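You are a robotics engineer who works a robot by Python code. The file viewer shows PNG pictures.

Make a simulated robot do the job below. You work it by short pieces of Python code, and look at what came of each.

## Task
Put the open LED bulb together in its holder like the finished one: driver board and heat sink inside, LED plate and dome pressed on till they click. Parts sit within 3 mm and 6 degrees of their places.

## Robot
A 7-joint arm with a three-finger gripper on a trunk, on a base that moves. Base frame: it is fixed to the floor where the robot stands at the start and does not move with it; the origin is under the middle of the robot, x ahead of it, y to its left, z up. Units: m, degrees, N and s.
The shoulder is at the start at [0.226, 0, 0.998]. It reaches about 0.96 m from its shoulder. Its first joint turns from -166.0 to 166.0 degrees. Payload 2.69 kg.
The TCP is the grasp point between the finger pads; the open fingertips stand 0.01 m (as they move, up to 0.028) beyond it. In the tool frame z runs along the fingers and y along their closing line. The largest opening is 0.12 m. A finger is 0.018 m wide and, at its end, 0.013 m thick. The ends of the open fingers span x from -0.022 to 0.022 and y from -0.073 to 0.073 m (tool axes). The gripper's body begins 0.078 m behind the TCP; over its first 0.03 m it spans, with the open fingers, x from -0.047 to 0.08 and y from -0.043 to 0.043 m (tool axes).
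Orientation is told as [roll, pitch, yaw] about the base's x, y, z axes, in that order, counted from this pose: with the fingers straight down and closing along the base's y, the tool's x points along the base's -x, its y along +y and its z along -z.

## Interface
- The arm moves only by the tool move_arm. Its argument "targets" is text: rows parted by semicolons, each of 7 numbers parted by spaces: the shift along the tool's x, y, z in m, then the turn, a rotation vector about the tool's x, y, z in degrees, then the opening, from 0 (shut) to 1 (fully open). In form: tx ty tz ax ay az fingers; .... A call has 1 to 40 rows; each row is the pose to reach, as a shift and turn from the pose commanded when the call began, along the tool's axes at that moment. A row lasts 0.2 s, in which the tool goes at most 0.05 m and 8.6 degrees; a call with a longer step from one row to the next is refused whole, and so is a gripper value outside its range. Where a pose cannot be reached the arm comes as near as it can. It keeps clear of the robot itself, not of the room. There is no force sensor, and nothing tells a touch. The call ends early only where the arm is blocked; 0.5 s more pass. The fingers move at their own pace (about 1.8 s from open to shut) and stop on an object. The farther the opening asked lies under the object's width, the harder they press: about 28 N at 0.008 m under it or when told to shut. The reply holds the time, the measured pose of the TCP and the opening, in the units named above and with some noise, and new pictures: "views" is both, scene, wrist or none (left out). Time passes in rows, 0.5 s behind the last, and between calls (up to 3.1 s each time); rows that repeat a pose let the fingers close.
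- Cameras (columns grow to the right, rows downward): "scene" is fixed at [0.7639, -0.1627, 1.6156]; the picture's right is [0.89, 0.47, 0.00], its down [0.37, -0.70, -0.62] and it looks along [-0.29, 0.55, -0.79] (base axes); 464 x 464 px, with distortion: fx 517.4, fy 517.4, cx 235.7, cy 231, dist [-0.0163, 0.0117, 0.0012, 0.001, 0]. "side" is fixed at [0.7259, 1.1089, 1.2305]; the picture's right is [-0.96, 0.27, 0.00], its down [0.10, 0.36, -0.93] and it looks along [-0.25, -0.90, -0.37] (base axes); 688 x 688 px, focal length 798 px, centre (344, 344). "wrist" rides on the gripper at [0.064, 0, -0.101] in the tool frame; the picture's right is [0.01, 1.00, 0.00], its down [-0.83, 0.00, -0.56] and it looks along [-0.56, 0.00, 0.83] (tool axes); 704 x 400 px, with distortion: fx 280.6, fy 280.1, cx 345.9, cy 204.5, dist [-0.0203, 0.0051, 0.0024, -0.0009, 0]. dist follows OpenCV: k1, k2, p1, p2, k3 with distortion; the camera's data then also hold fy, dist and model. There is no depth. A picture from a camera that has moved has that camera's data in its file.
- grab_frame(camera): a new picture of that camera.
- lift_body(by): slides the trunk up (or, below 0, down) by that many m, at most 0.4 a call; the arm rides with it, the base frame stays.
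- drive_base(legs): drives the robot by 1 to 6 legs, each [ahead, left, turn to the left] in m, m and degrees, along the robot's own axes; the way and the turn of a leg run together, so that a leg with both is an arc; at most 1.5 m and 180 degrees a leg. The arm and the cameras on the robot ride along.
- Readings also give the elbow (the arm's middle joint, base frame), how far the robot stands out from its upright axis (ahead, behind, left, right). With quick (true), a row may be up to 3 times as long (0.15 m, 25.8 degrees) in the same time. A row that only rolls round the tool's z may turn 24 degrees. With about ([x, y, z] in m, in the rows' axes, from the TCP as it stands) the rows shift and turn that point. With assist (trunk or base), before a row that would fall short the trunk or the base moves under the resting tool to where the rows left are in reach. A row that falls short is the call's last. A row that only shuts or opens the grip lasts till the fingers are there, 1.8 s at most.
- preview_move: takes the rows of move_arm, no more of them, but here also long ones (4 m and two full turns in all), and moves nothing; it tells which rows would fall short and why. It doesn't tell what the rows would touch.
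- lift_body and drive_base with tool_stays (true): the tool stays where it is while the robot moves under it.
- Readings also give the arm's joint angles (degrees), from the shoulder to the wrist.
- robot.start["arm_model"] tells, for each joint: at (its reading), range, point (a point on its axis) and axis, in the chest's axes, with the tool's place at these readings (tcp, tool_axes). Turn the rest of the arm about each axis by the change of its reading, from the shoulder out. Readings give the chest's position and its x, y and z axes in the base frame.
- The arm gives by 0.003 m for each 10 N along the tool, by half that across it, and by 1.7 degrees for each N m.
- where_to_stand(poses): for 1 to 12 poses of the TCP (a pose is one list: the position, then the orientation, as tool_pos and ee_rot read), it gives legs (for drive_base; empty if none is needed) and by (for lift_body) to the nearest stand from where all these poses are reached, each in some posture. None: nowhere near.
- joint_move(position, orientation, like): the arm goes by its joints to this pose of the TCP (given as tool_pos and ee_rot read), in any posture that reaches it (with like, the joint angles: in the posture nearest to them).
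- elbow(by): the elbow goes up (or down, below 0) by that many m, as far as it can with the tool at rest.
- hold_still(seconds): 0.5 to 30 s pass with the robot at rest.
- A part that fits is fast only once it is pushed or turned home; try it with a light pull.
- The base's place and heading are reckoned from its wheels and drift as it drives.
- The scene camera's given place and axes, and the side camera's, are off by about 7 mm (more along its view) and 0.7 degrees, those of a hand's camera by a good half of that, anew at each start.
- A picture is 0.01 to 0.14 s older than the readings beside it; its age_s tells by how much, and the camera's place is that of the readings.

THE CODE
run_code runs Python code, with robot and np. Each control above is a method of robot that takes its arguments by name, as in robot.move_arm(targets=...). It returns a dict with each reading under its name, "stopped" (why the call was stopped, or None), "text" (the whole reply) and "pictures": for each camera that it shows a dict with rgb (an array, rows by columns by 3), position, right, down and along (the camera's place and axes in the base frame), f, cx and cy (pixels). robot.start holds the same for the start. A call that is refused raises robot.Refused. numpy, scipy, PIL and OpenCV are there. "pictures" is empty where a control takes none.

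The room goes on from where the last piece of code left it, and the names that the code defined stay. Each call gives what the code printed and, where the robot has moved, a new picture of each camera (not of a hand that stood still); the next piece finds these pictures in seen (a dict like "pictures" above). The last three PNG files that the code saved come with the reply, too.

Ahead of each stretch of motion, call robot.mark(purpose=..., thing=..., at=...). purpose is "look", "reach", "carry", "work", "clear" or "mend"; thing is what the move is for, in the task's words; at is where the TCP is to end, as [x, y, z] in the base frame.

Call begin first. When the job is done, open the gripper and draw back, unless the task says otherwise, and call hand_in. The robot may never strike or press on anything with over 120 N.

Request:
begin()

```text
The code runs in /workdir/runs/start0.
t: 0.0
tool_pos: [0.3259, 0.3669, 1.0847]
ee_rot: [0.1, 0.0, 0.0]
finger_gap: 0.1201
joint angles: [-13.4, 116.3, -58.1, 104.1, -54.4, 110.6, -48.2]
elbow: [0.5248, 0.1026, 1.1723]
trunk travel left (down, up): [-0.575, 0.038]
robot x, y, heading: [0.0005, -0.0038, -0.2]
stands out: [0.6, 0.306, 0.449, 0.306]
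chest position: [0.1258, -0.0003, 0.9987]
chest axes: [[1.0, 0.0, 0.0], [0.0, 1.0, 0.0], [0.0, 0.0, 1.0]]
at 0 s; pictures: scene, wrist, side
```

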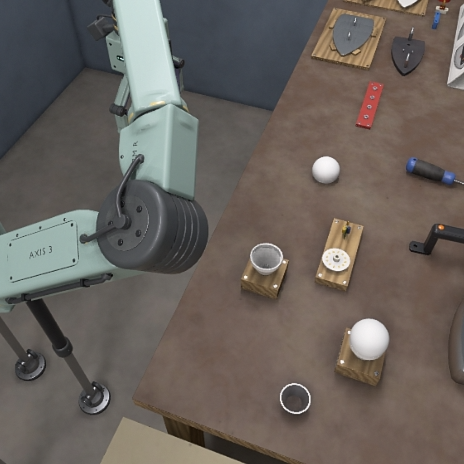

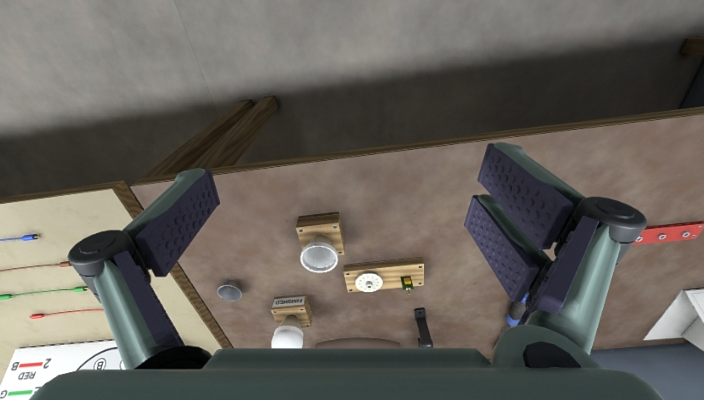

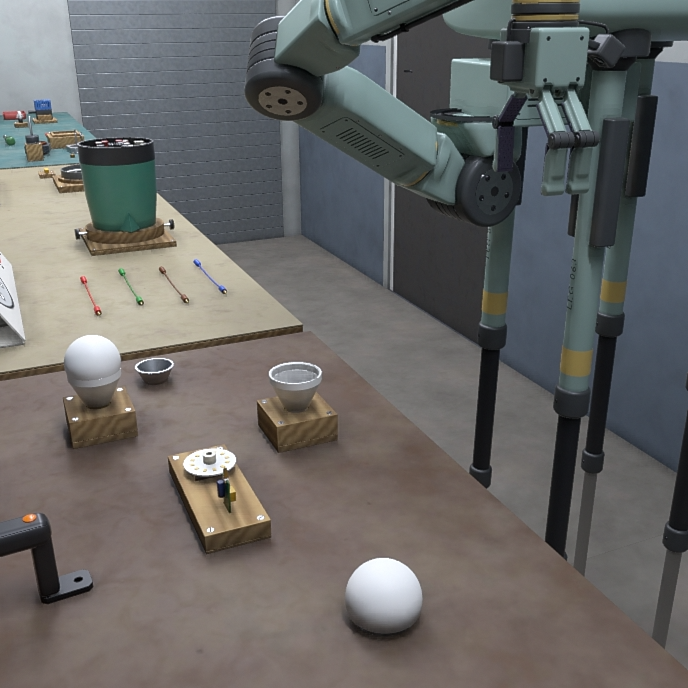

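```python
import numpy as np, cv2, os
from PIL import Image
S=robot.start
print({k:(v if k not in('pictures','text') else '...') for k,v in S.items()})
for c,p in S['pictures'].items():
    print(c,{k:v for k,v in p.items() if k!='rgb'})
def crop(p,x0,y0,x1,y1,s,name):
    im=p['rgb'] if isinstance(p,dict) else p
    a=cv2.resize(im[y0:y1,x0:x1],None,fx=s,fy=s,interpolation=cv2.INTER_CUBIC)
    Image.fromarray(a).save(name)
P=S['pictures']
crop(P['scene'],220,140,420,430,4,'a.png')
crop(P['side'],40,310,360,570,4,'b.png')
crop(P['wrist'],200,190,460,360,5,'c.png')
print(os.getcwd())
```

```text
{'stopped': None, 'text': '...', 't': 0.0, 'tool_pos': [0.3259, 0.3669, 1.0847], 'ee_rot': [0.1, 0.0, 0.0], 'finger_gap': 0.1201, 'joint angles': [-13.4, 116.3, -58.1, 104.1, -54.4, 110.6, -48.2], 'elbow': [0.5248, 0.1026, 1.1723], 'trunk travel left (down, up)': [-0.575, 0.038], 'robot x, y, heading': [0.0005, -0.0038, -0.2], 'stands out': [0.6, 0.306, 0.449, 0.306], 'chest position': [0.1258, -0.0003, 0.9987], 'chest axes': [[1.0, 0.0, 0.0], [0.0, 1.0, 0.0], [0.0, 0.0, 1.0]], 'pictures': '...', 'arm_model': {'at': [-13.42, 116.27, -58.09, 104.1, -54.39, 110.59, -48.19], 'range': [[-164.0, 164.0], [-66.0, 124.0], [-147.0, 147.0], [2.0, 147.0], [-164.0, 164.0], [-115.0, 115.0], [-172.0, 172.0]], 'point': [[0.1, 0.0, 0.1], [0.1, 0.0, 0.0], [0.1942, 0.0225, 0.0478], [0.399, 0.1021, 0.1761], [0.3533, 0.1962, 0.2358], [0.2005, 0.367, 0.322], [0.2004, 0.367, 0.252]], 'axis': [[0.0, 0.0, -1.0], [0.2321, -0.9727, 0.0], [0.8722, 0.2081, 0.4426], [-0.2428, -0.6014, 0.7612], [-0.6243, 0.6974, 0.3519], [-0.745, -0.6671, 0.0003], [-0.0004, 0.0, -1.0]], 'slides': [False, False, False, False, False, False, False], 'tcp': [0.2004, 0.367, 0.0866], 'tool_axes': [[-1.0, -0.0005, 0.0004], [-0.0005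, 1.0, 0.0], [-0.0004, 0.0, -1.0]]}}
scene {'position': array([ 0.7639, -0.1627,  1.6156]), 'right': array([0.885 , 0.4655, 0.    ]), 'down': array([ 0.3665, -0.6968, -0.6166]), 'along': array([-0.287 ,  0.5457, -0.7873]), 'f': 517.4, 'cx': 235.7, 'cy': 231.0, 'fy': 517.4, 'dist': array([-0.0163,  0.0117,  0.0012,  0.001 ,  0.    ]), 'model': 'radial', 'age_s': 0.035}
wrist {'position': array([0.262 , 0.3661, 1.1852]), 'right': array([-3.8e-03,  1.0e+00, -5.0e-04]), 'down': array([0.8309, 0.0035, 0.5563]), 'along': array([ 0.5563,  0.0016, -0.831 ]), 'f': 280.6, 'cx': 345.9, 'cy': 204.5, 'fy': 280.1, 'dist': array([-0.0203,  0.0051,  0.0024, -0.0009,  0.    ]), 'model': 'radial', 'age_s': 0.028}
side {'position': array([0.7259, 1.1089, 1.2305]), 'right': array([-0.9637,  0.267 ,  0.    ]), 'down': array([ 0.0986,  0.356 , -0.9293]), 'along': array([-0.2481, -0.8955, -0.3694]), 'f': 798.2, 'cx': 344.0, 'cy': 344.0, 'age_s': 0.017}
/workdir/runs/start0
at 0 s; pictures: a.png, b.png, c.png
```

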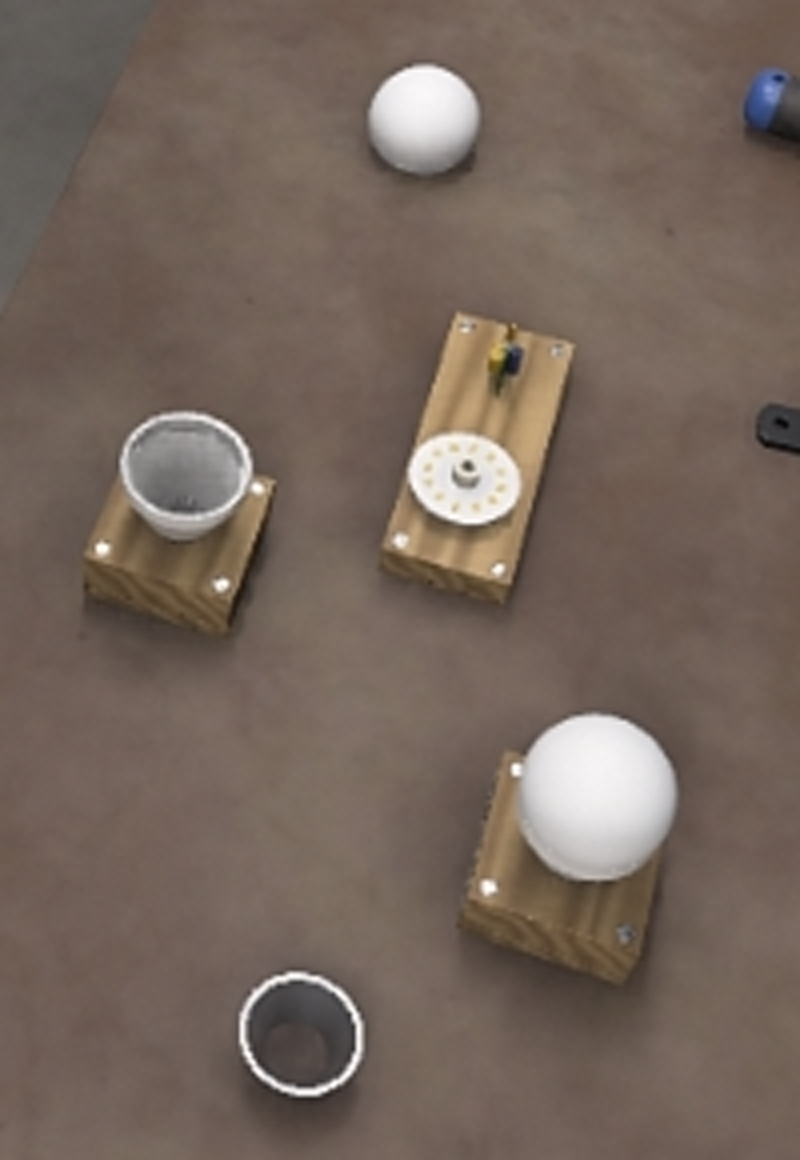

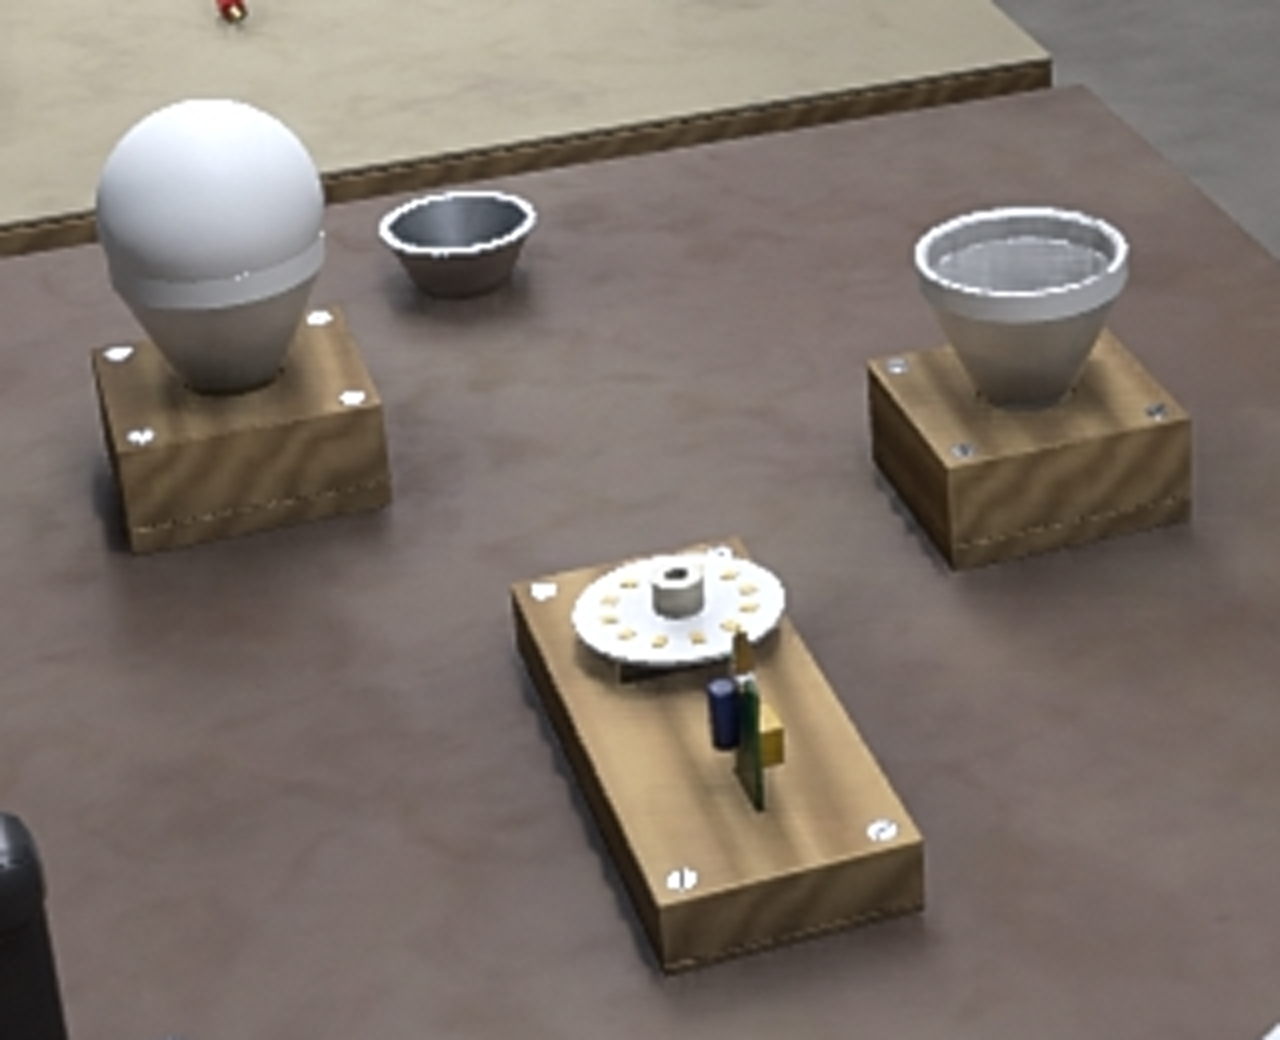

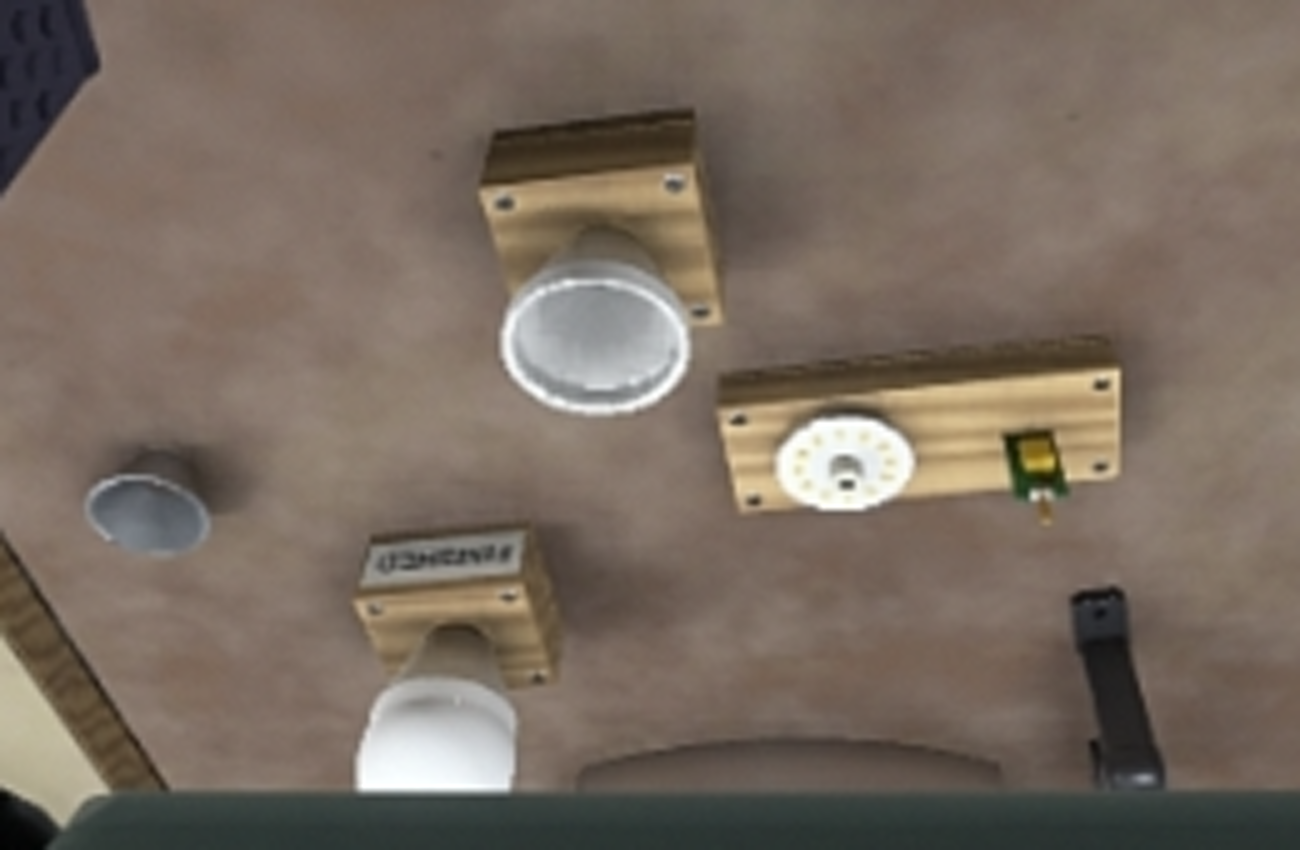

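```python
from scipy.spatial.transform import Rotation as Rot
from scipy.optimize import least_squares
r=robot.grab_frame(camera='side')
print(r.keys(), r['text'])
def avg(cam,n=8):
    ims=[];
    for i in range(n):
        r=robot.grab_frame(camera=cam)
        p=r['pictures'][cam]
        ims.append(p['rgb'].astype(np.float32))
    q=dict(p); q['f32']=np.mean(ims,0); q['rgb']=np.clip(q['f32']+.5,0,255).astype(np.uint8); q['std']=np.std(ims,0).mean()
    q['r']={k:v for k,v in r.items() if k not in('pictures',)}
    return q
A0={c:avg(c) for c in ['scene','side','wrist']}
for c in A0: print(c,A0[c]['std'],A0[c]['position'],A0[c]['along'])
crop(A0['side'],150,430,290,560,9,'a.png')
crop(A0['side'],240,345,350,460,10,'b.png')
crop(A0['scene'],230,205,380,310,9,'c.png')
```

```text
dict_keys(['stopped', 'text', 'taken', 'pictures']) taken
scene 0.6912085 [ 0.7639 -0.1627  1.6156] [-0.287   0.5457 -0.7873]
side 0.71049607 [0.7259 1.1089 1.2305] [-0.2481 -0.8955 -0.3694]
wrist 5.7121334 [0.262  0.3661 1.1852] [ 0.5563  0.0016 -0.831 ]
at 0 s; pictures: a.png, b.png, c.png
```

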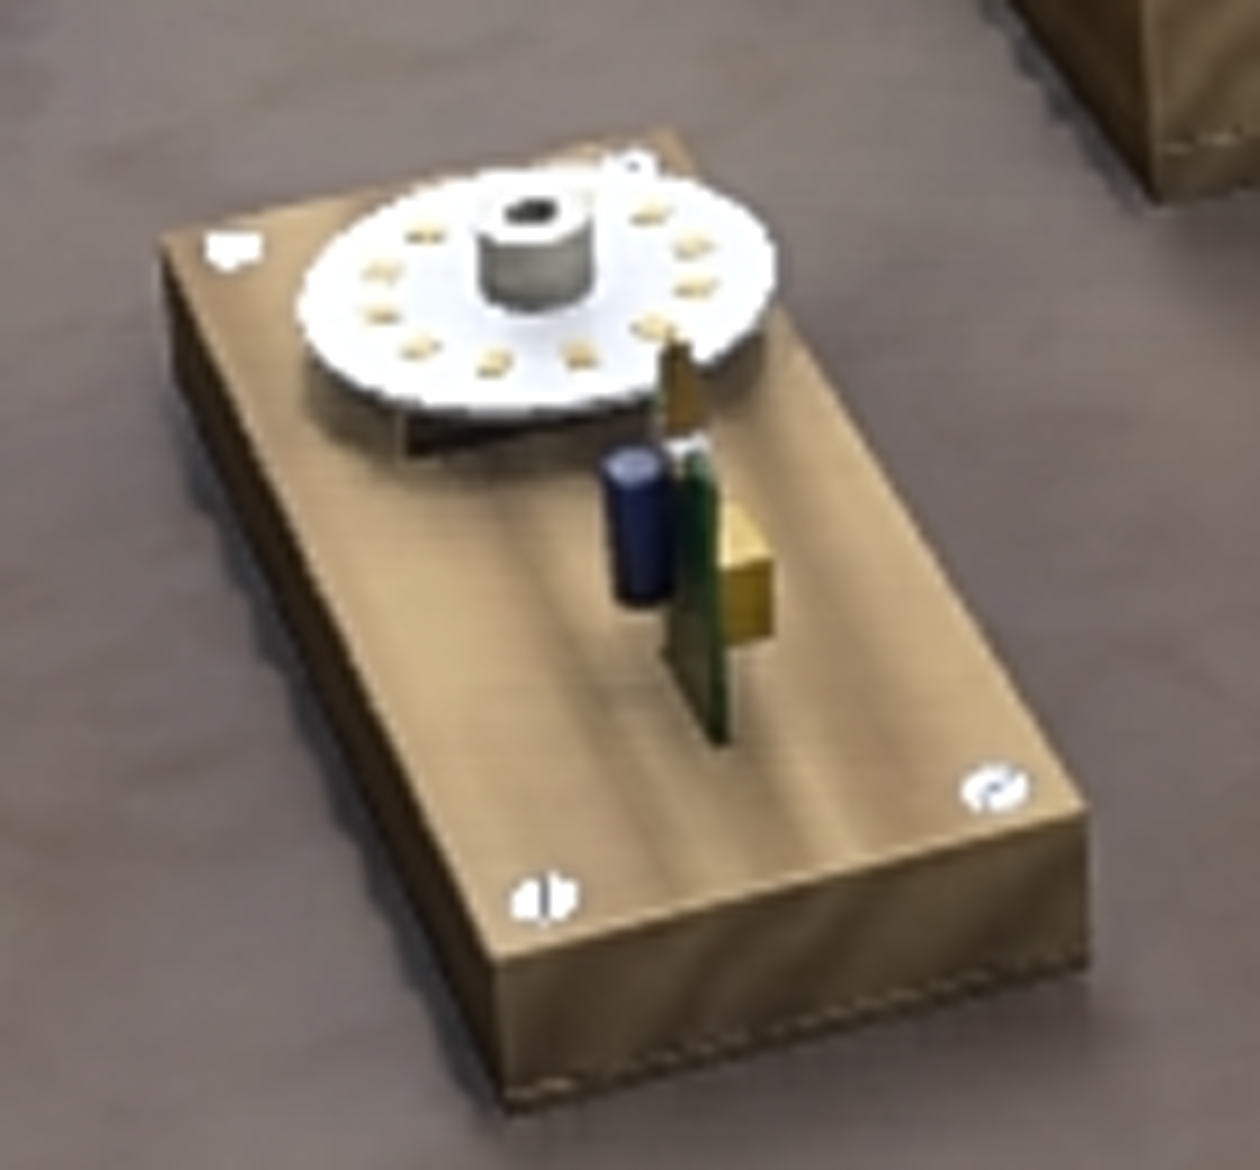

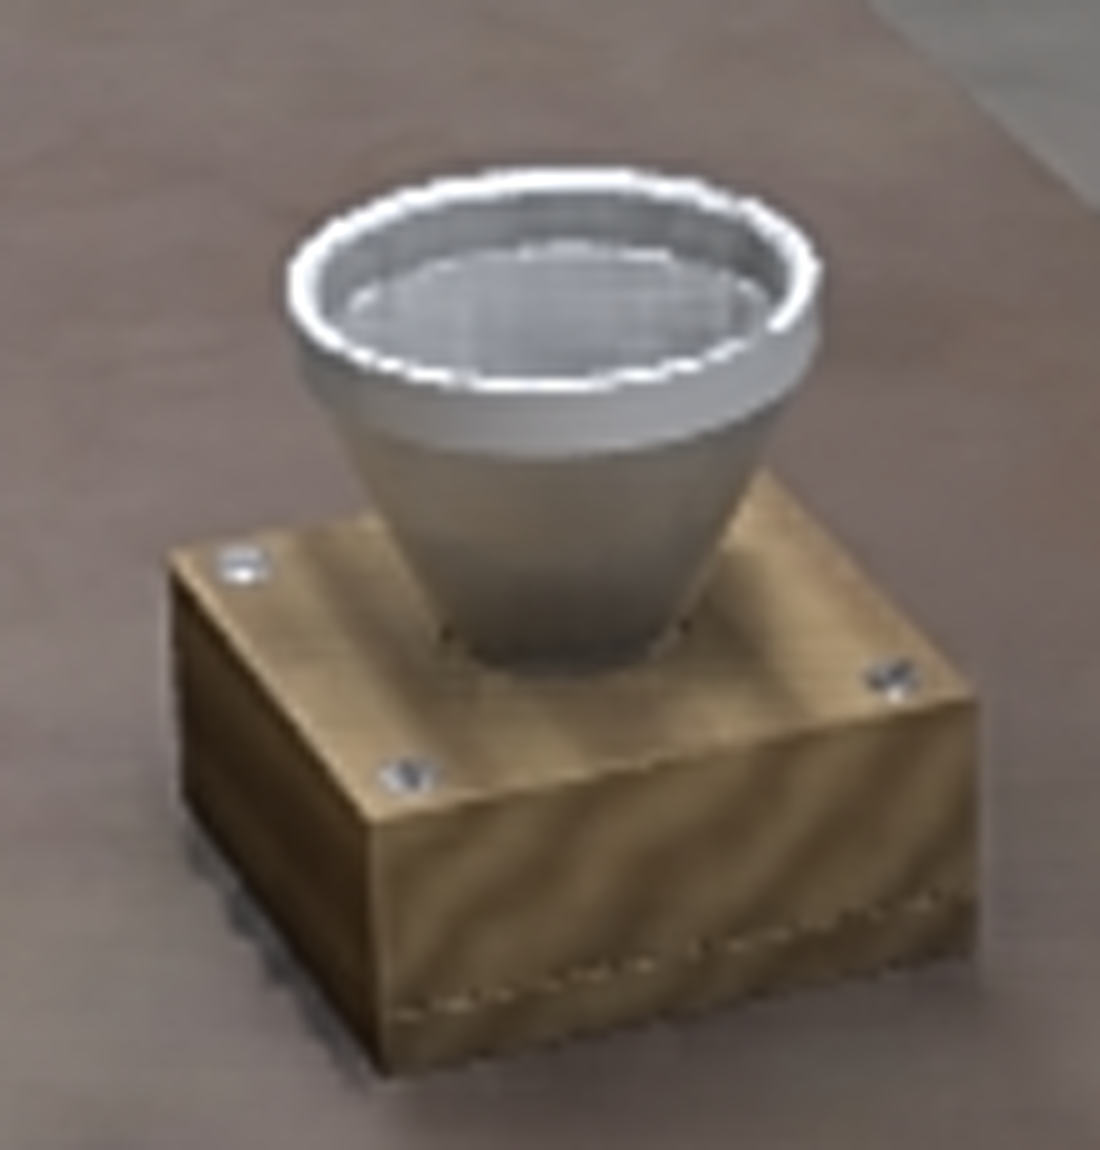

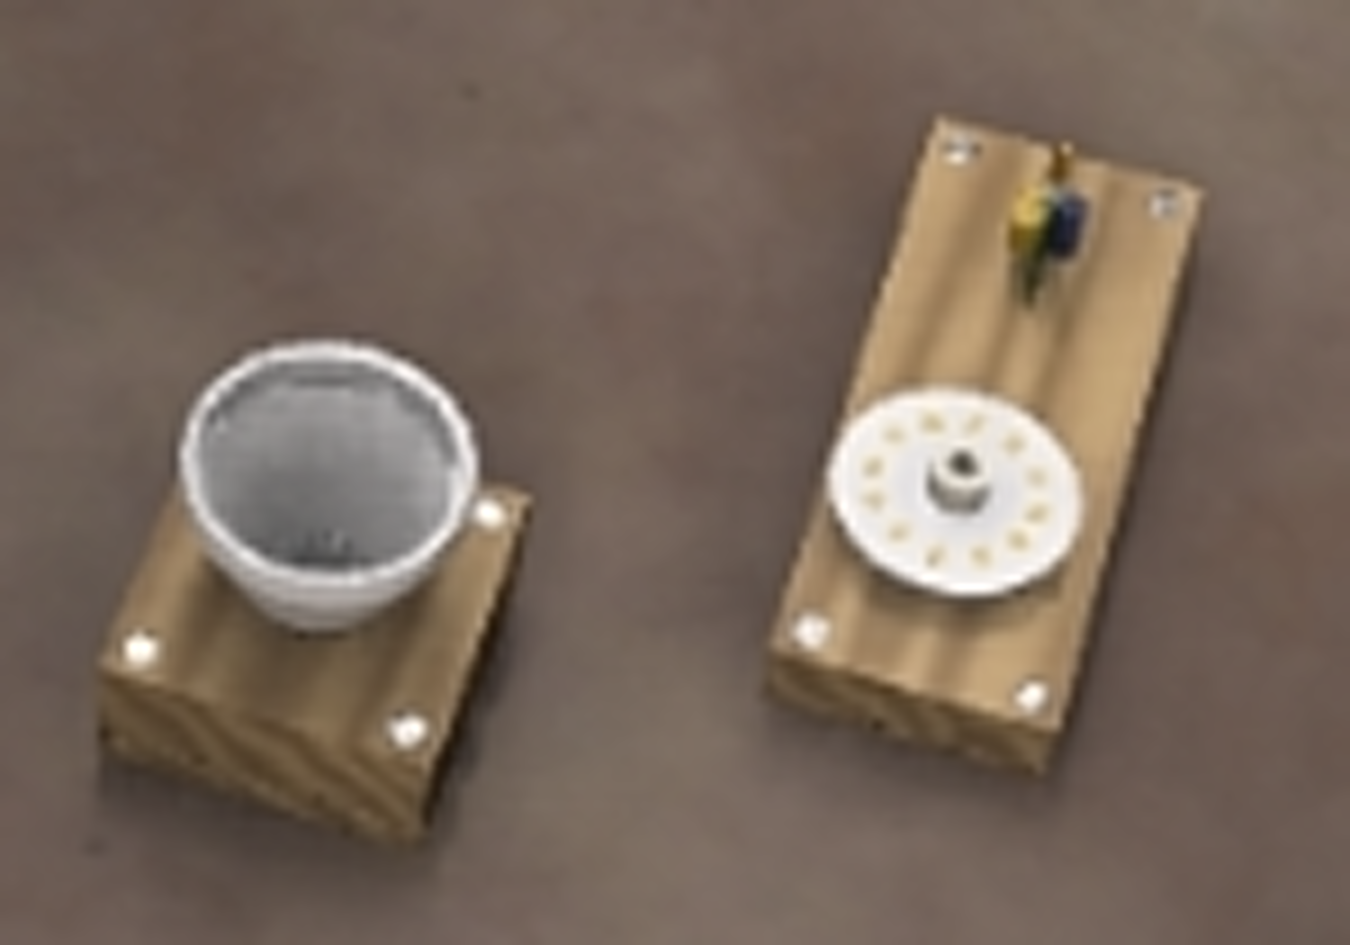

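```python
def camR(p): 
    M=np.array([p['right'],p['down'],p['along']],float).T
    U,_,Vt=np.linalg.svd(M); return U@Vt
def mkcam(p):
    return dict(pos=np.array(p['position'],float),R=camR(p),K=np.array([[p['f'],0,p['cx']],[0,p.get('fy',p['f']),p['cy']],[0,0,1]]),dist=np.array(p.get('dist',np.zeros(5)),float))
def proj(c,X):
    X=np.atleast_2d(X); Y=(X-c['pos'])@c['R']
    x=Y[:,0]/Y[:,2]; y=Y[:,1]/Y[:,2]; k1,k2,p1,p2,k3=c['dist']; r2=x*x+y*y
    d=1+k1*r2+k2*r2**2+k3*r2**3
    xd=x*d+2*p1*x*y+p2*(r2+2*x*x); yd=y*d+p1*(r2+2*y*y)+2*p2*x*y
    return np.stack([c['K'][0,0]*xd+c['K'][0,2],c['K'][1,1]*yd+c['K'][1,2]],1)
def ray(c,uv):
    uv=np.atleast_2d(np.array(uv,float))
    n=cv2.undistortPointsIter(uv.reshape(-1,1,2),c['K'],c['dist'],None,None,(3,50,1e-10)).reshape(-1,2)
    d=np.c_[n,np.ones(len(n))]@c['R'].T
    return d/np.linalg.norm(d,axis=1,keepdims=True)
def onz(c,uv,z):
    d=ray(c,uv); return c['pos']+d*((z-c['pos'][2])/d[:,2])[:,None]
def tri(obs):
    A=np.zeros((3,3));b=np.zeros(3)
    for c,uv in obs:
        d=ray(c,uv)[0]; M=np.eye(3)-np.outer(d,d); A+=M;b+=M@c['pos']
    X=np.linalg.solve(A,b)
    return X,[np.round(proj(c,X)[0]-uv,1) for c,uv in obs]
def cp(x0,y0,s): return lambda X,Y: np.array([x0+X/s-.5,y0+Y/s-.5])
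C0={c:mkcam(A0[c]) for c in A0}
sc=cp(230,205,9); sa=cp(150,430,9); sb=cp(240,345,10); w=cp(200,190,5); sc4=cp(220,140,4); sd4=cp(40,310,4)
OBS={ 'Ha':{'scene':sc(140,649),'w0':w(503,203)},
'Hb':{'scene':sc(406,731),'side':sb(243,565)},
'Hc':{'scene':sc(489,513),'side':sb(408,775),'w0':w(700,312)},
'Hd':{'side':sb(893,679),'w0':w(675,183)},
'Ta':{'scene':sc(810,630),'side':sa(630,165),'w0':w(738,419)},
'Tb':{'scene':sc(1030,694),'side':sa(234,249),'w0':w(754,499)},
'Tc':{'scene':sc(1162,203),'side':sa(545,898),'w0':w(1101,467)},
'Td':{'scene':sc(958,151),'side':sa(995,788),'w0':w(1102,384)},
'Fa':{'scene':sc4(488,887),'side':sd4(319,318),'w0':w(375,609)},
'Fb':{'scene':sc4(625,934),'side':sd4(118,354)},
'Fc':{'side':sd4(140,436),'w0':w(539,677)},
'Fd':{'scene':sc4(517,770),'side':sd4(352,398),'w0':w(509,597)},
'knob':{'scene':sc(962,463),'side':sa(532,211),'w0':w(847,484)},
'pin':{'scene':sc(1066,148),'side':sa(675,342),'w0':w(1046,521)},
'rim':{'scene':sc(329,460),'side':sb(555,281),'w0':w(597,346)},
'hs':{'scene':sc4(301,1033),'side':sd4(458,223),'w0':w(148,514)},
'dome':{'scene':sc4(424,119),'side':np.array([384,596.])},
}
CC=dict(scene=C0['scene'],side=C0['side'],w0=C0['wrist'])
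np.set_printoptions(precision=4,suppress=True,linewidth=160)
for k,o in OBS.items():
    X,res=tri([(CC[c],uv) for c,uv in o.items()]); print(k,X,res)
Image.fromarray(cv2.resize(A0['wrist']['rgb'],None,fx=2,fy=2,interpolation=cv2.INTER_CUBIC)).save('a.png')
```

```text
Ha [0.5435 0.2936 0.8374] [array([ 0.4, -0.2]), array([-0.4, -0.3])]
Hb [0.5969 0.3003 0.8374] [array([-0.5, -0.3]), array([-0.9,  0.3])]
Hc [0.5897 0.356  0.8376] [array([-0.4, -0.7]), array([-1.6,  0.2]), array([-0.3, -0.5])]
Hd [0.5334 0.3495 0.8393] [array([-0.6, -0.5]), array([ 0.3, -0.5])]
Ta [0.6566 0.3692 0.8236] [array([-0.2, -0.6]), array([-1.2, -0. ]), array([-0.2, -0.5])]
Tb [0.7018 0.3757 0.8232] [array([-0. , -0.5]), array([-0.9, -0.2]), array([-0.2, -0.5])]
Tc [0.6829 0.5089 0.8224] [array([-0. , -0.4]), array([-1.7, -0.9]), array([ 0. , -0.9])]
Td [0.638  0.5022 0.8224] [array([-0.1, -0.6]), array([-2.2, -0.6]), array([-0.1, -1. ])]
Fa [0.7529 0.2232 0.8372] [array([ 0.6, -0.7]), array([-0.1,  0.3]), array([-0.7, -0.3])]
Fb [0.808  0.2291 0.8357] [array([0.4, 0.1]), array([ 0.6, -0. ])]
Fc [0.8005 0.2869 0.8368] [array([0., 0.]), array([-0.,  0.])]
Fd [0.7452 0.2778 0.8365] [array([ 0.5, -0.7]), array([-0.4,  0.1]), array([-0.6, -0.5])]
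knob [0.6712 0.4092 0.8416] [array([-0.2, -0.5]), array([-1.2, -0.1]), array([-0.2, -0.5])]
pin [0.664  0.478  0.8636] [array([-0.4, -0.2]), array([-1.8, -0.6]), array([ 0.2, -0.6])]
rim [0.5658 0.3256 0.8788] [array([-0.6, -0.9]), array([-1.3,  0.9]), array([-0.5, -0. ])]
hs [0.7097 0.1379 0.8265] [array([ 0.4, -0.6]), array([-0.1,  0.7]), array([-0.8,  0.1])]
dome [0.5636 0.631  0.8185] [array([-0.9, -0.6]), array([-2.9,  1.1])]
at 0 s; pictures: a.png
```

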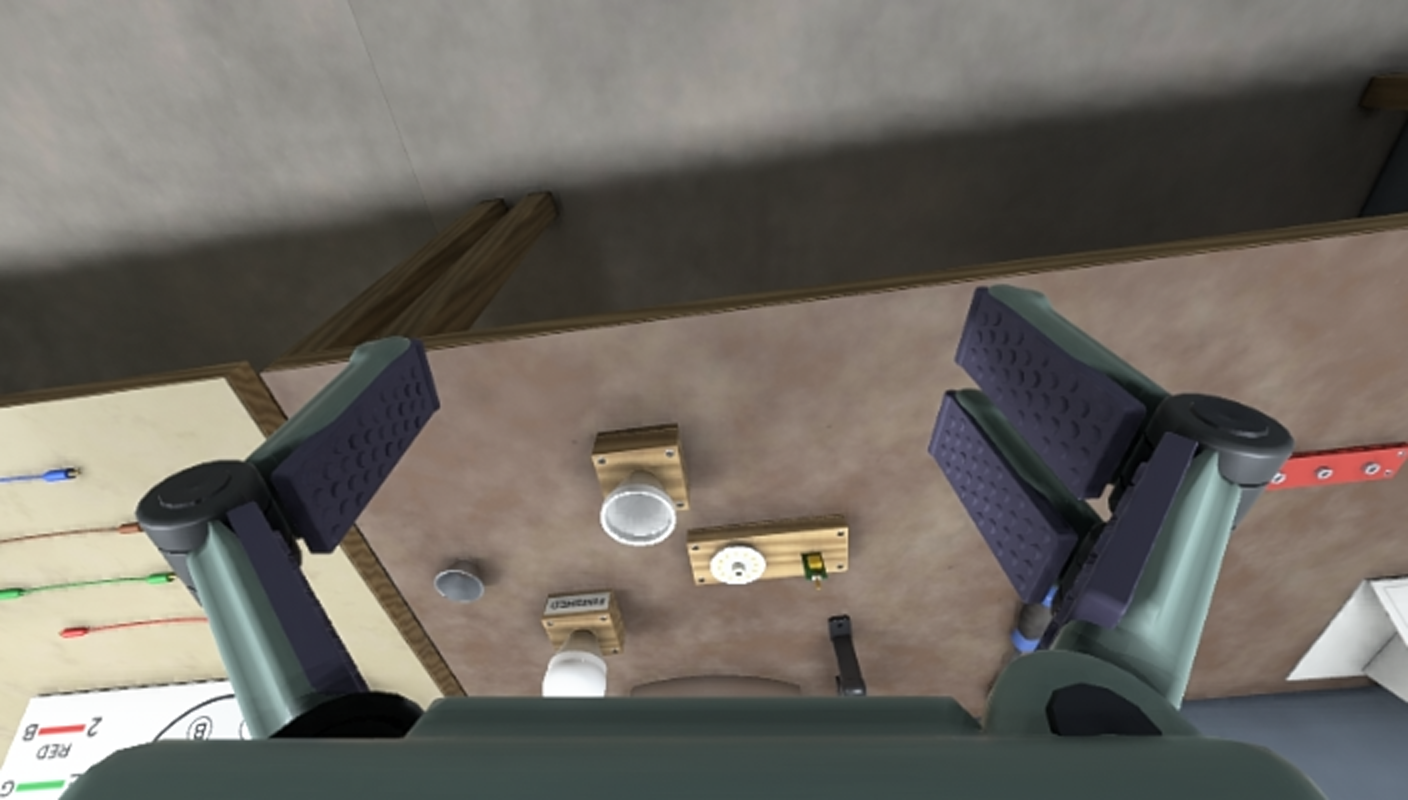

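```python
from scipy.spatial.transform import Slerp
R0=np.diag([-1.,1,-1])
def Rrpy(r,p,y): return Rot.from_euler('xyz',[r,p,y],degrees=True).as_matrix()@R0
def rpy(R): return Rot.from_matrix(R@R0.T).as_euler('xyz',degrees=True)
CMD=dict(p=np.array([0.3262,0.3667,1.0853]),R=Rrpy(0,0,0),g=0.12)
LOG=[]
def rows_of(poses,base=None):
    b=base or CMD; out=[]
    for p,R,g in poses:
        t=b['R'].T@(np.array(p)-b['p']); a=Rot.from_matrix(b['R'].T@R).as_rotvec(degrees=True)
        out.append(' '.join('%.5f'%v for v in t)+' '+' '.join('%.3f'%v for v in a)+' %.4f'%np.clip(g/0.12,0,1))
    return '; '.join(out)
def path(wps,v=0.04,w=7.5,start=None,ease=True,nmin=1):
    # wps: list of (pos,R,gap); smooth path through them
    s=start or CMD
    W=[(s['p'],s['R'],s['g'])]+[(np.array(p,float),R,g) for p,R,g in wps]
    d=[max(np.linalg.norm(b[0]-a[0])/v,np.degrees(Rot.from_matrix(a[1].T@b[1]).magnitude())/w,1e-3) for a,b in zip(W,W[1:])]
    T=np.r_[0,np.cumsum(d)]
    from scipy.interpolate import PchipInterpolator as PI
    fp=PI(T,np.array([x[0] for x in W])); fg=PI(T,np.array([x[2] for x in W])); sl=Slerp(T,Rot.from_matrix(np.array([x[1] for x in W])))
    n=max(int(np.ceil(T[-1]))+(1 if ease else 0),nmin)
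    while True:
        vel=np.ones(n)
        if ease and n>=3: vel[0]=0.55; vel[-1]=0.45
        tt=np.clip(np.cumsum(vel)/vel.sum()*T[-1],0,T[-1])
        P=[(fp(t),sl(t).as_matrix(),float(fg(t))) for t in tt]
        Q=[W[0]]+P
        if all(np.linalg.norm(b[0]-a[0])<0.049 and np.degrees(Rot.from_matrix(a[1].T@b[1]).magnitude())<8.5 for a,b in zip(Q,Q[1:])): return P
        n+=1
def show(r):
    print({k:r[k] for k in ['stopped','t','tool_pos','ee_rot','finger_gap','joint angles','elbow','chest position'] if k in r})
def go(poses,views='none',**kw):
    r=robot.move_arm(targets=rows_of(poses),views=views,**kw)
    p,R,g=poses[-1]; CMD.update(p=np.array(p,float),R=R,g=g)
    LOG.append((dict(CMD),{k:v for k,v in r.items() if k!='pictures'}))
    show(r); print('cmd',CMD['p'],rpy(CMD['R']),'err mm',(np.array(r['tool_pos'])-CMD['p'])*1000)
    if r['stopped']: print(r['text'])
    return r
def prev(poses):
    r=robot.preview_move(targets=rows_of(poses)); print(r['text']); return r
for i in range(3):
    p=robot.grab_frame(camera='wrist')['pictures']['wrist']; print(p['position'],p['right'],p['along'],p['rgb'].mean())
W1=(np.array([0.588,0.344,0.935]),Rrpy(0,0,40),0.085)
P1=path([W1]); print(len(P1))
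prev(P1)
prev([W1,([0.664,0.478,0.93],Rrpy(0,0,98),0.04),([0.664,0.478,0.87],Rrpy(0,0,98),0.04),([0.664,0.478,0.96],Rrpy(0,0,98),0.04),([0.566,0.325,0.96],Rrpy(0,0,110),0.04),([0.566,0.325,0.90],Rrpy(0,0,110),0.04)])
prev([W1,([0.664,0.478,0.93],Rrpy(0,0,-82),0.04),([0.664,0.478,0.87],Rrpy(0,0,-82),0.04),([0.566,0.325,0.90],Rrpy(0,0,-70),0.04)])
```

```text
[0.262  0.3661 1.1852] [-0.0038  1.     -0.0005] [ 0.5563  0.0016 -0.831 ] 99.12072206439395
[0.262  0.3661 1.1852] [-0.0038  1.     -0.0005] [ 0.5563  0.0016 -0.831 ] 98.47143229166667
[0.262  0.3661 1.1852] [-0.0038  1.     -0.0005] [ 0.5563  0.0016 -0.831 ] 102.35218513257576
9
every row is in reach
would fall short: row 2, 3, 4, 5, 6 (row 2: joint 7 at its end (1 is at the shoulder); short by 0.055 m and 21.0 degrees; another posture of the arm reaches the last pose; with assist the robot looks for a place from which the rows are in reach)
every row is in reach
at 0 s; pictures: scene, wrist, side
```

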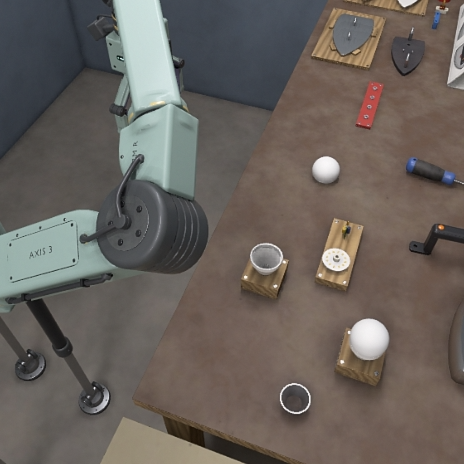

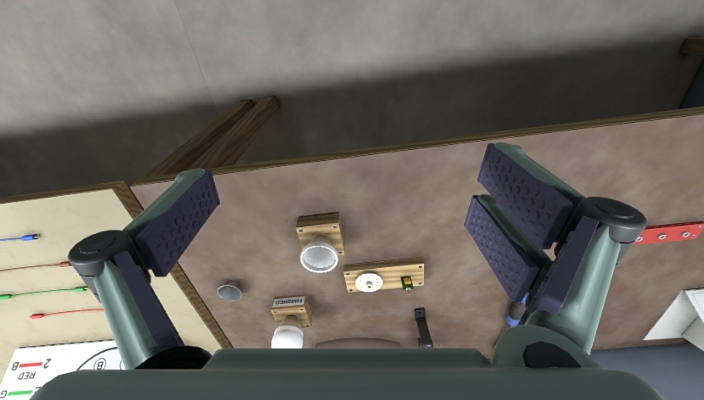

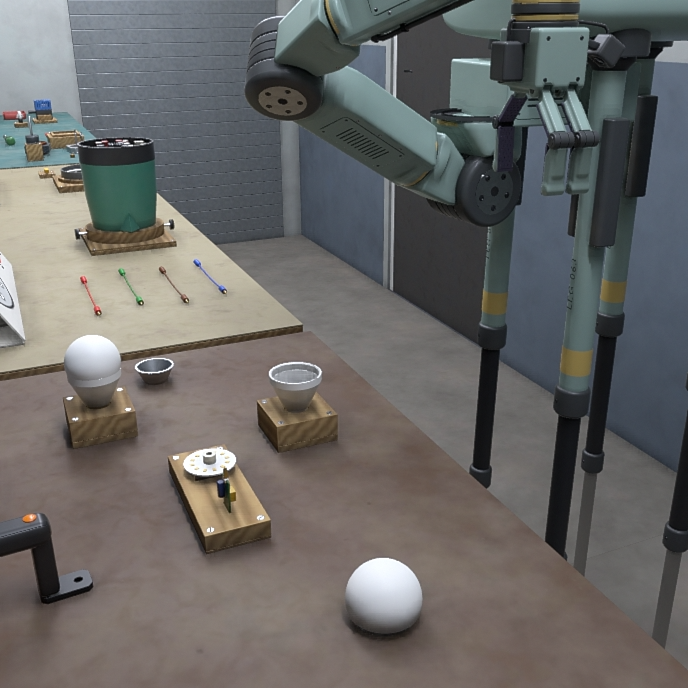

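```python
crop(A0['side'],480,60,610,210,8,'a.png')
crop(A0['wrist'],440,125,660,325,6,'b.png')
crop(A0['side'],330,545,440,645,10,'c.png')
```

```text
at 0 s; pictures: a.png, b.png, c.png
```

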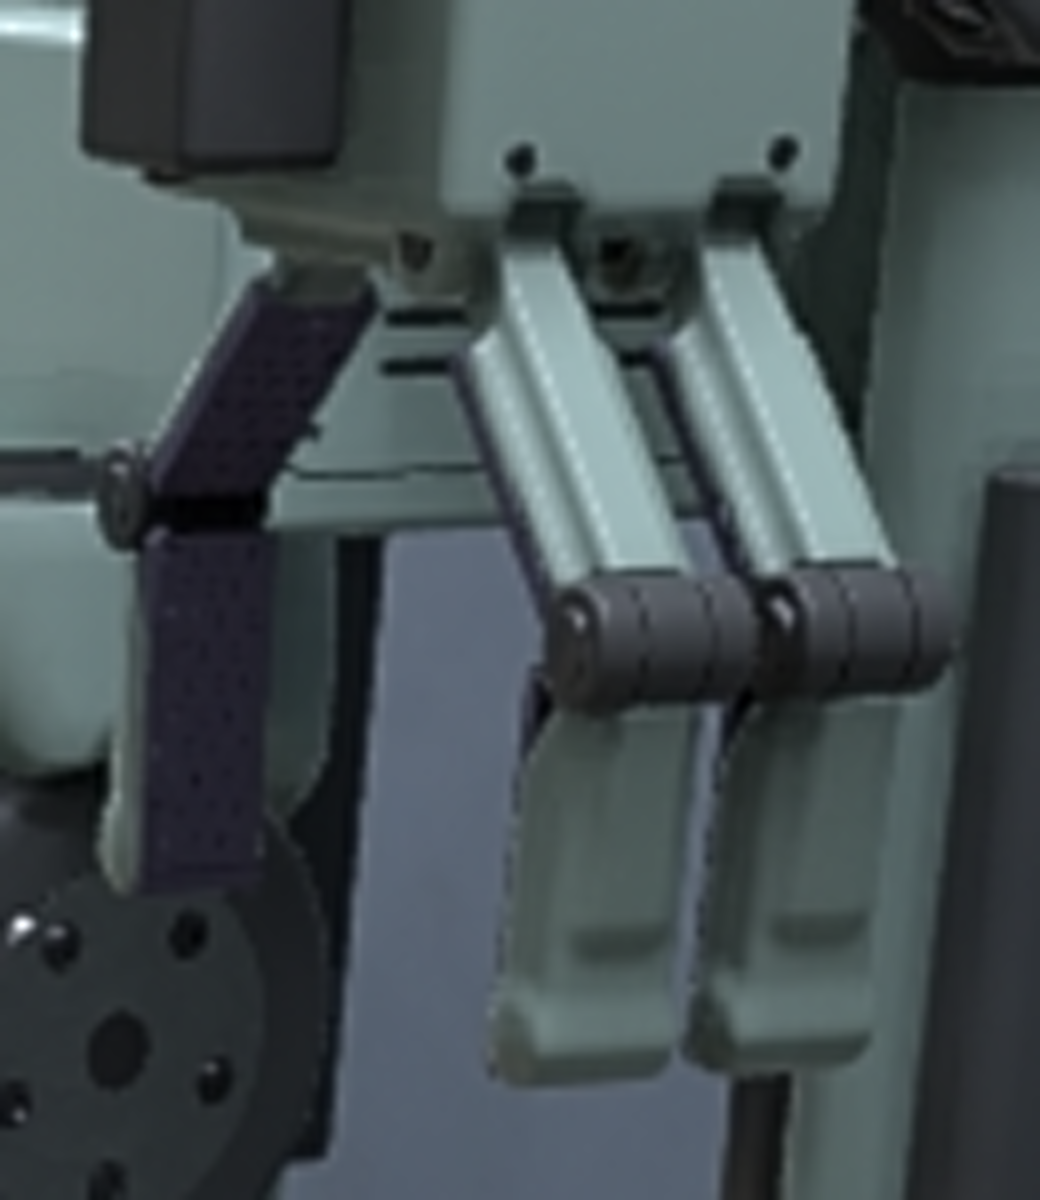

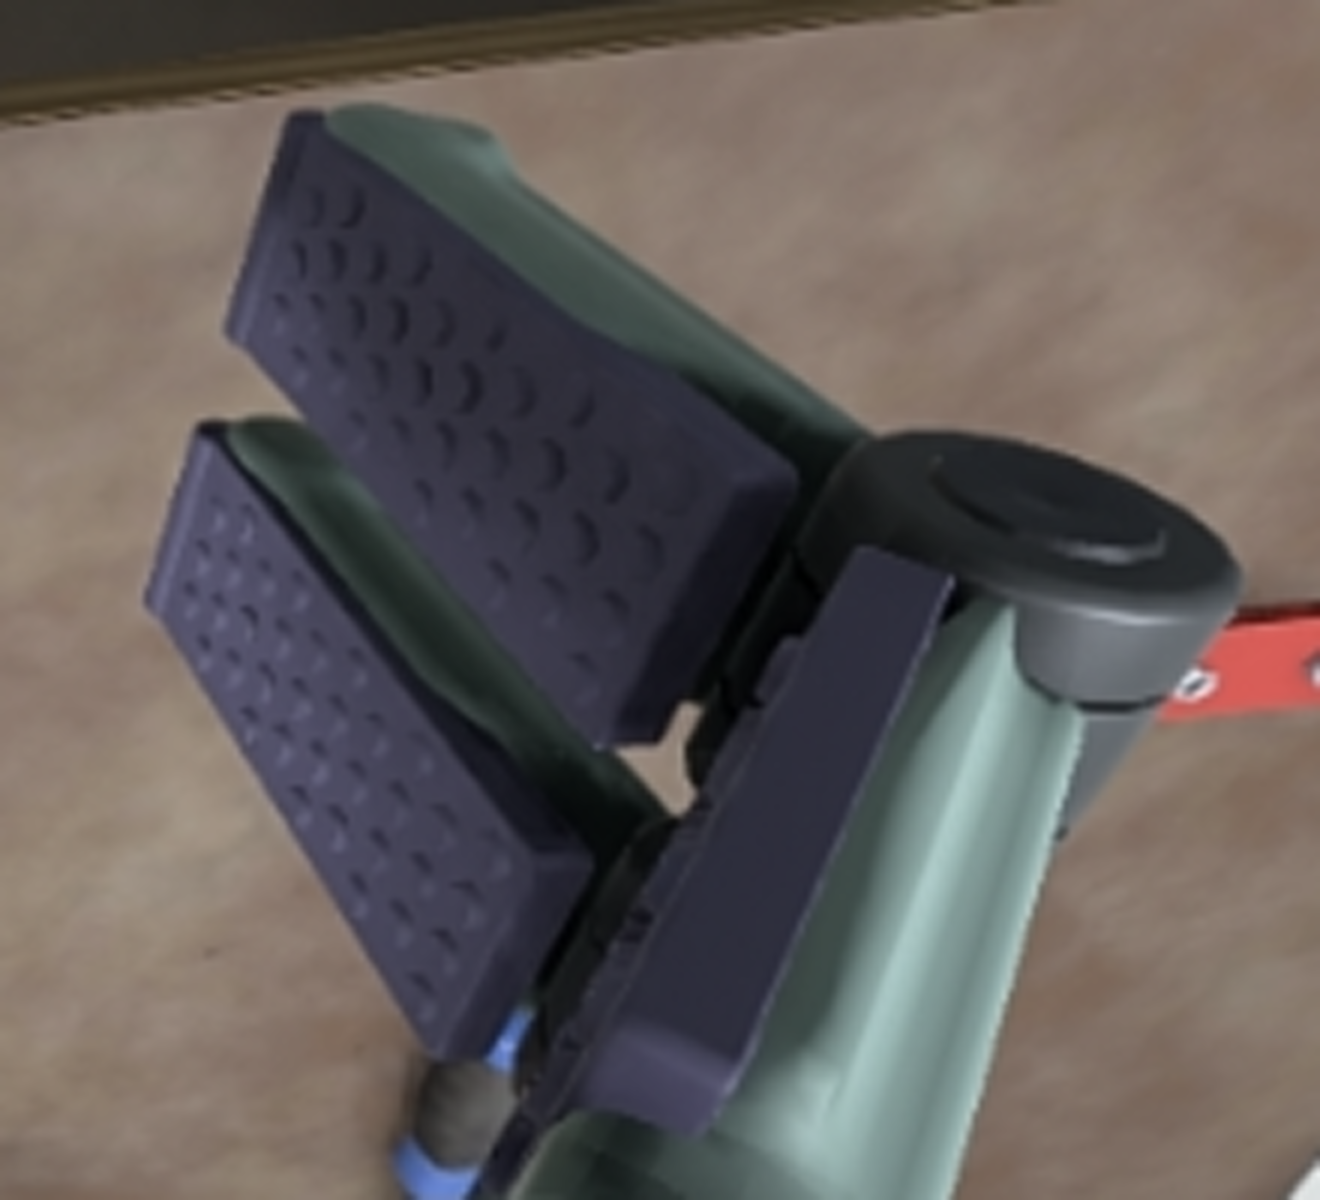

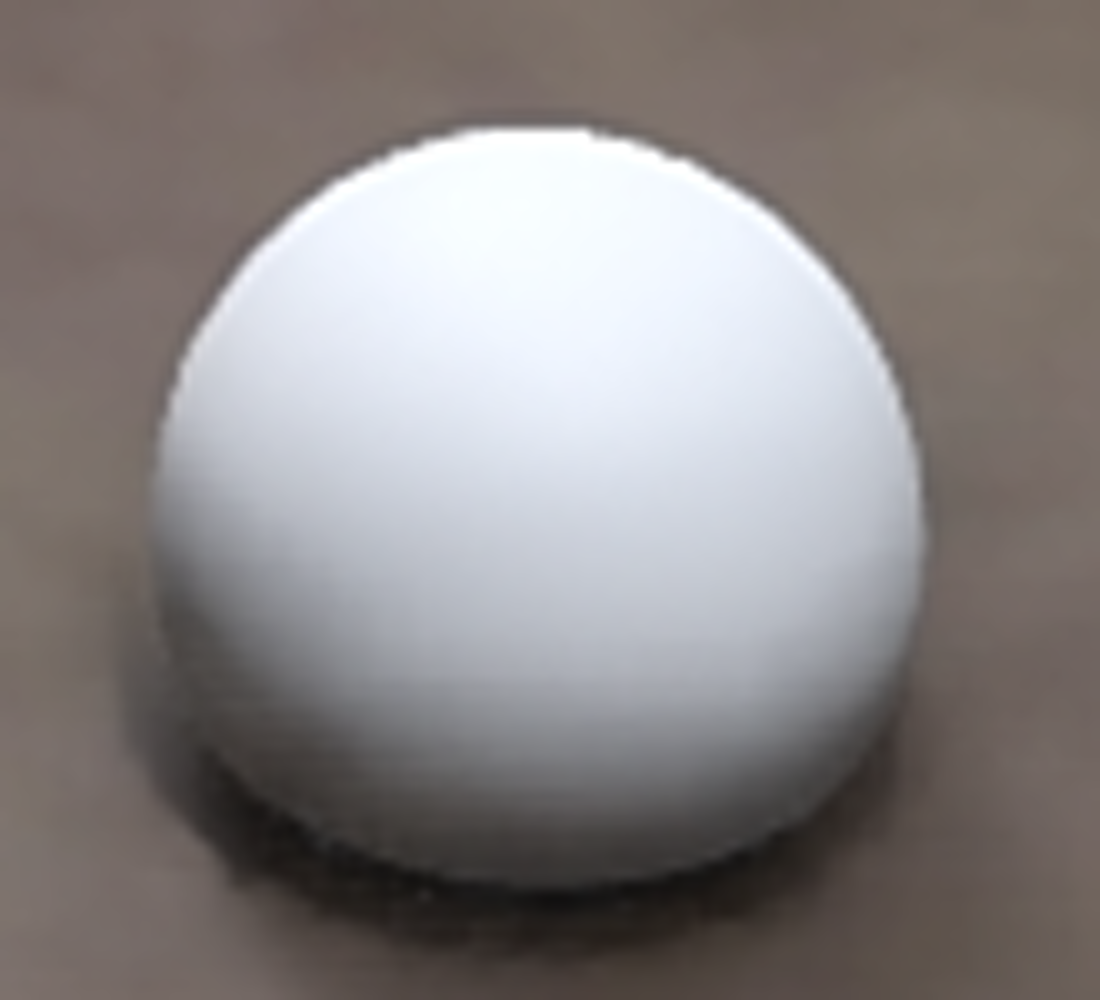

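```python
W1=(np.array([0.594,0.312,0.930]),Rrpy(0,0,-28),0.085)
P1=path([([0.50,0.335,0.985],Rrpy(0,0,-18),0.10),W1]); print(len(P1))
robot.mark(purpose='reach',thing='driver board',at=[0.664,0.478,0.875])
r=go(P1)
def avg(cam,n=8):
    ims=[];
    for i in range(n):
        r=robot.grab_frame(camera=cam)
        p=r['pictures'][cam]
        ims.append(p['rgb'].astype(np.float32))
    q=dict(p); q['f32']=np.mean(ims,0); q['rgb']=np.clip(q['f32']+.5,0,255).astype(np.uint8); q['std']=np.std(ims,0).mean()
    q['log']=LOG[-1] if LOG else None
    return q
A1={c:avg(c) for c in ['wrist','side','scene']}
print(A1['wrist']['position'],A1['wrist']['std'])
c=mkcam(A1['wrist']); print(proj(c,[[0.566,0.3255,0.879],[0.664,0.478,0.85]]))
crop(A1['wrist'],266,0,426,160,7,'a.png')
```

```text
9
{'stopped': None, 't': 2.3, 'tool_pos': [0.5955, 0.3119, 0.9292], 'ee_rot': [-0.1, 0.2, -28.1], 'finger_gap': 0.0846, 'joint angles': [12.8, 104.8, -77.5, 101.5, -72.6, 98.9, -60.1], 'elbow': [0.5694, -0.0419, 1.0966], 'chest position': [0.1265, -0.0003, 0.9992]}
cmd [0.594 0.312 0.93 ] [  0.   0. -28.] err mm [ 1.5 -0.1 -0.8]
[0.5374 0.3405 1.0298] 4.517737
[[346.2566  94.4827]
 [628.1062 111.9048]]
at 2 s; pictures: scene, wrist, side, a.png
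```

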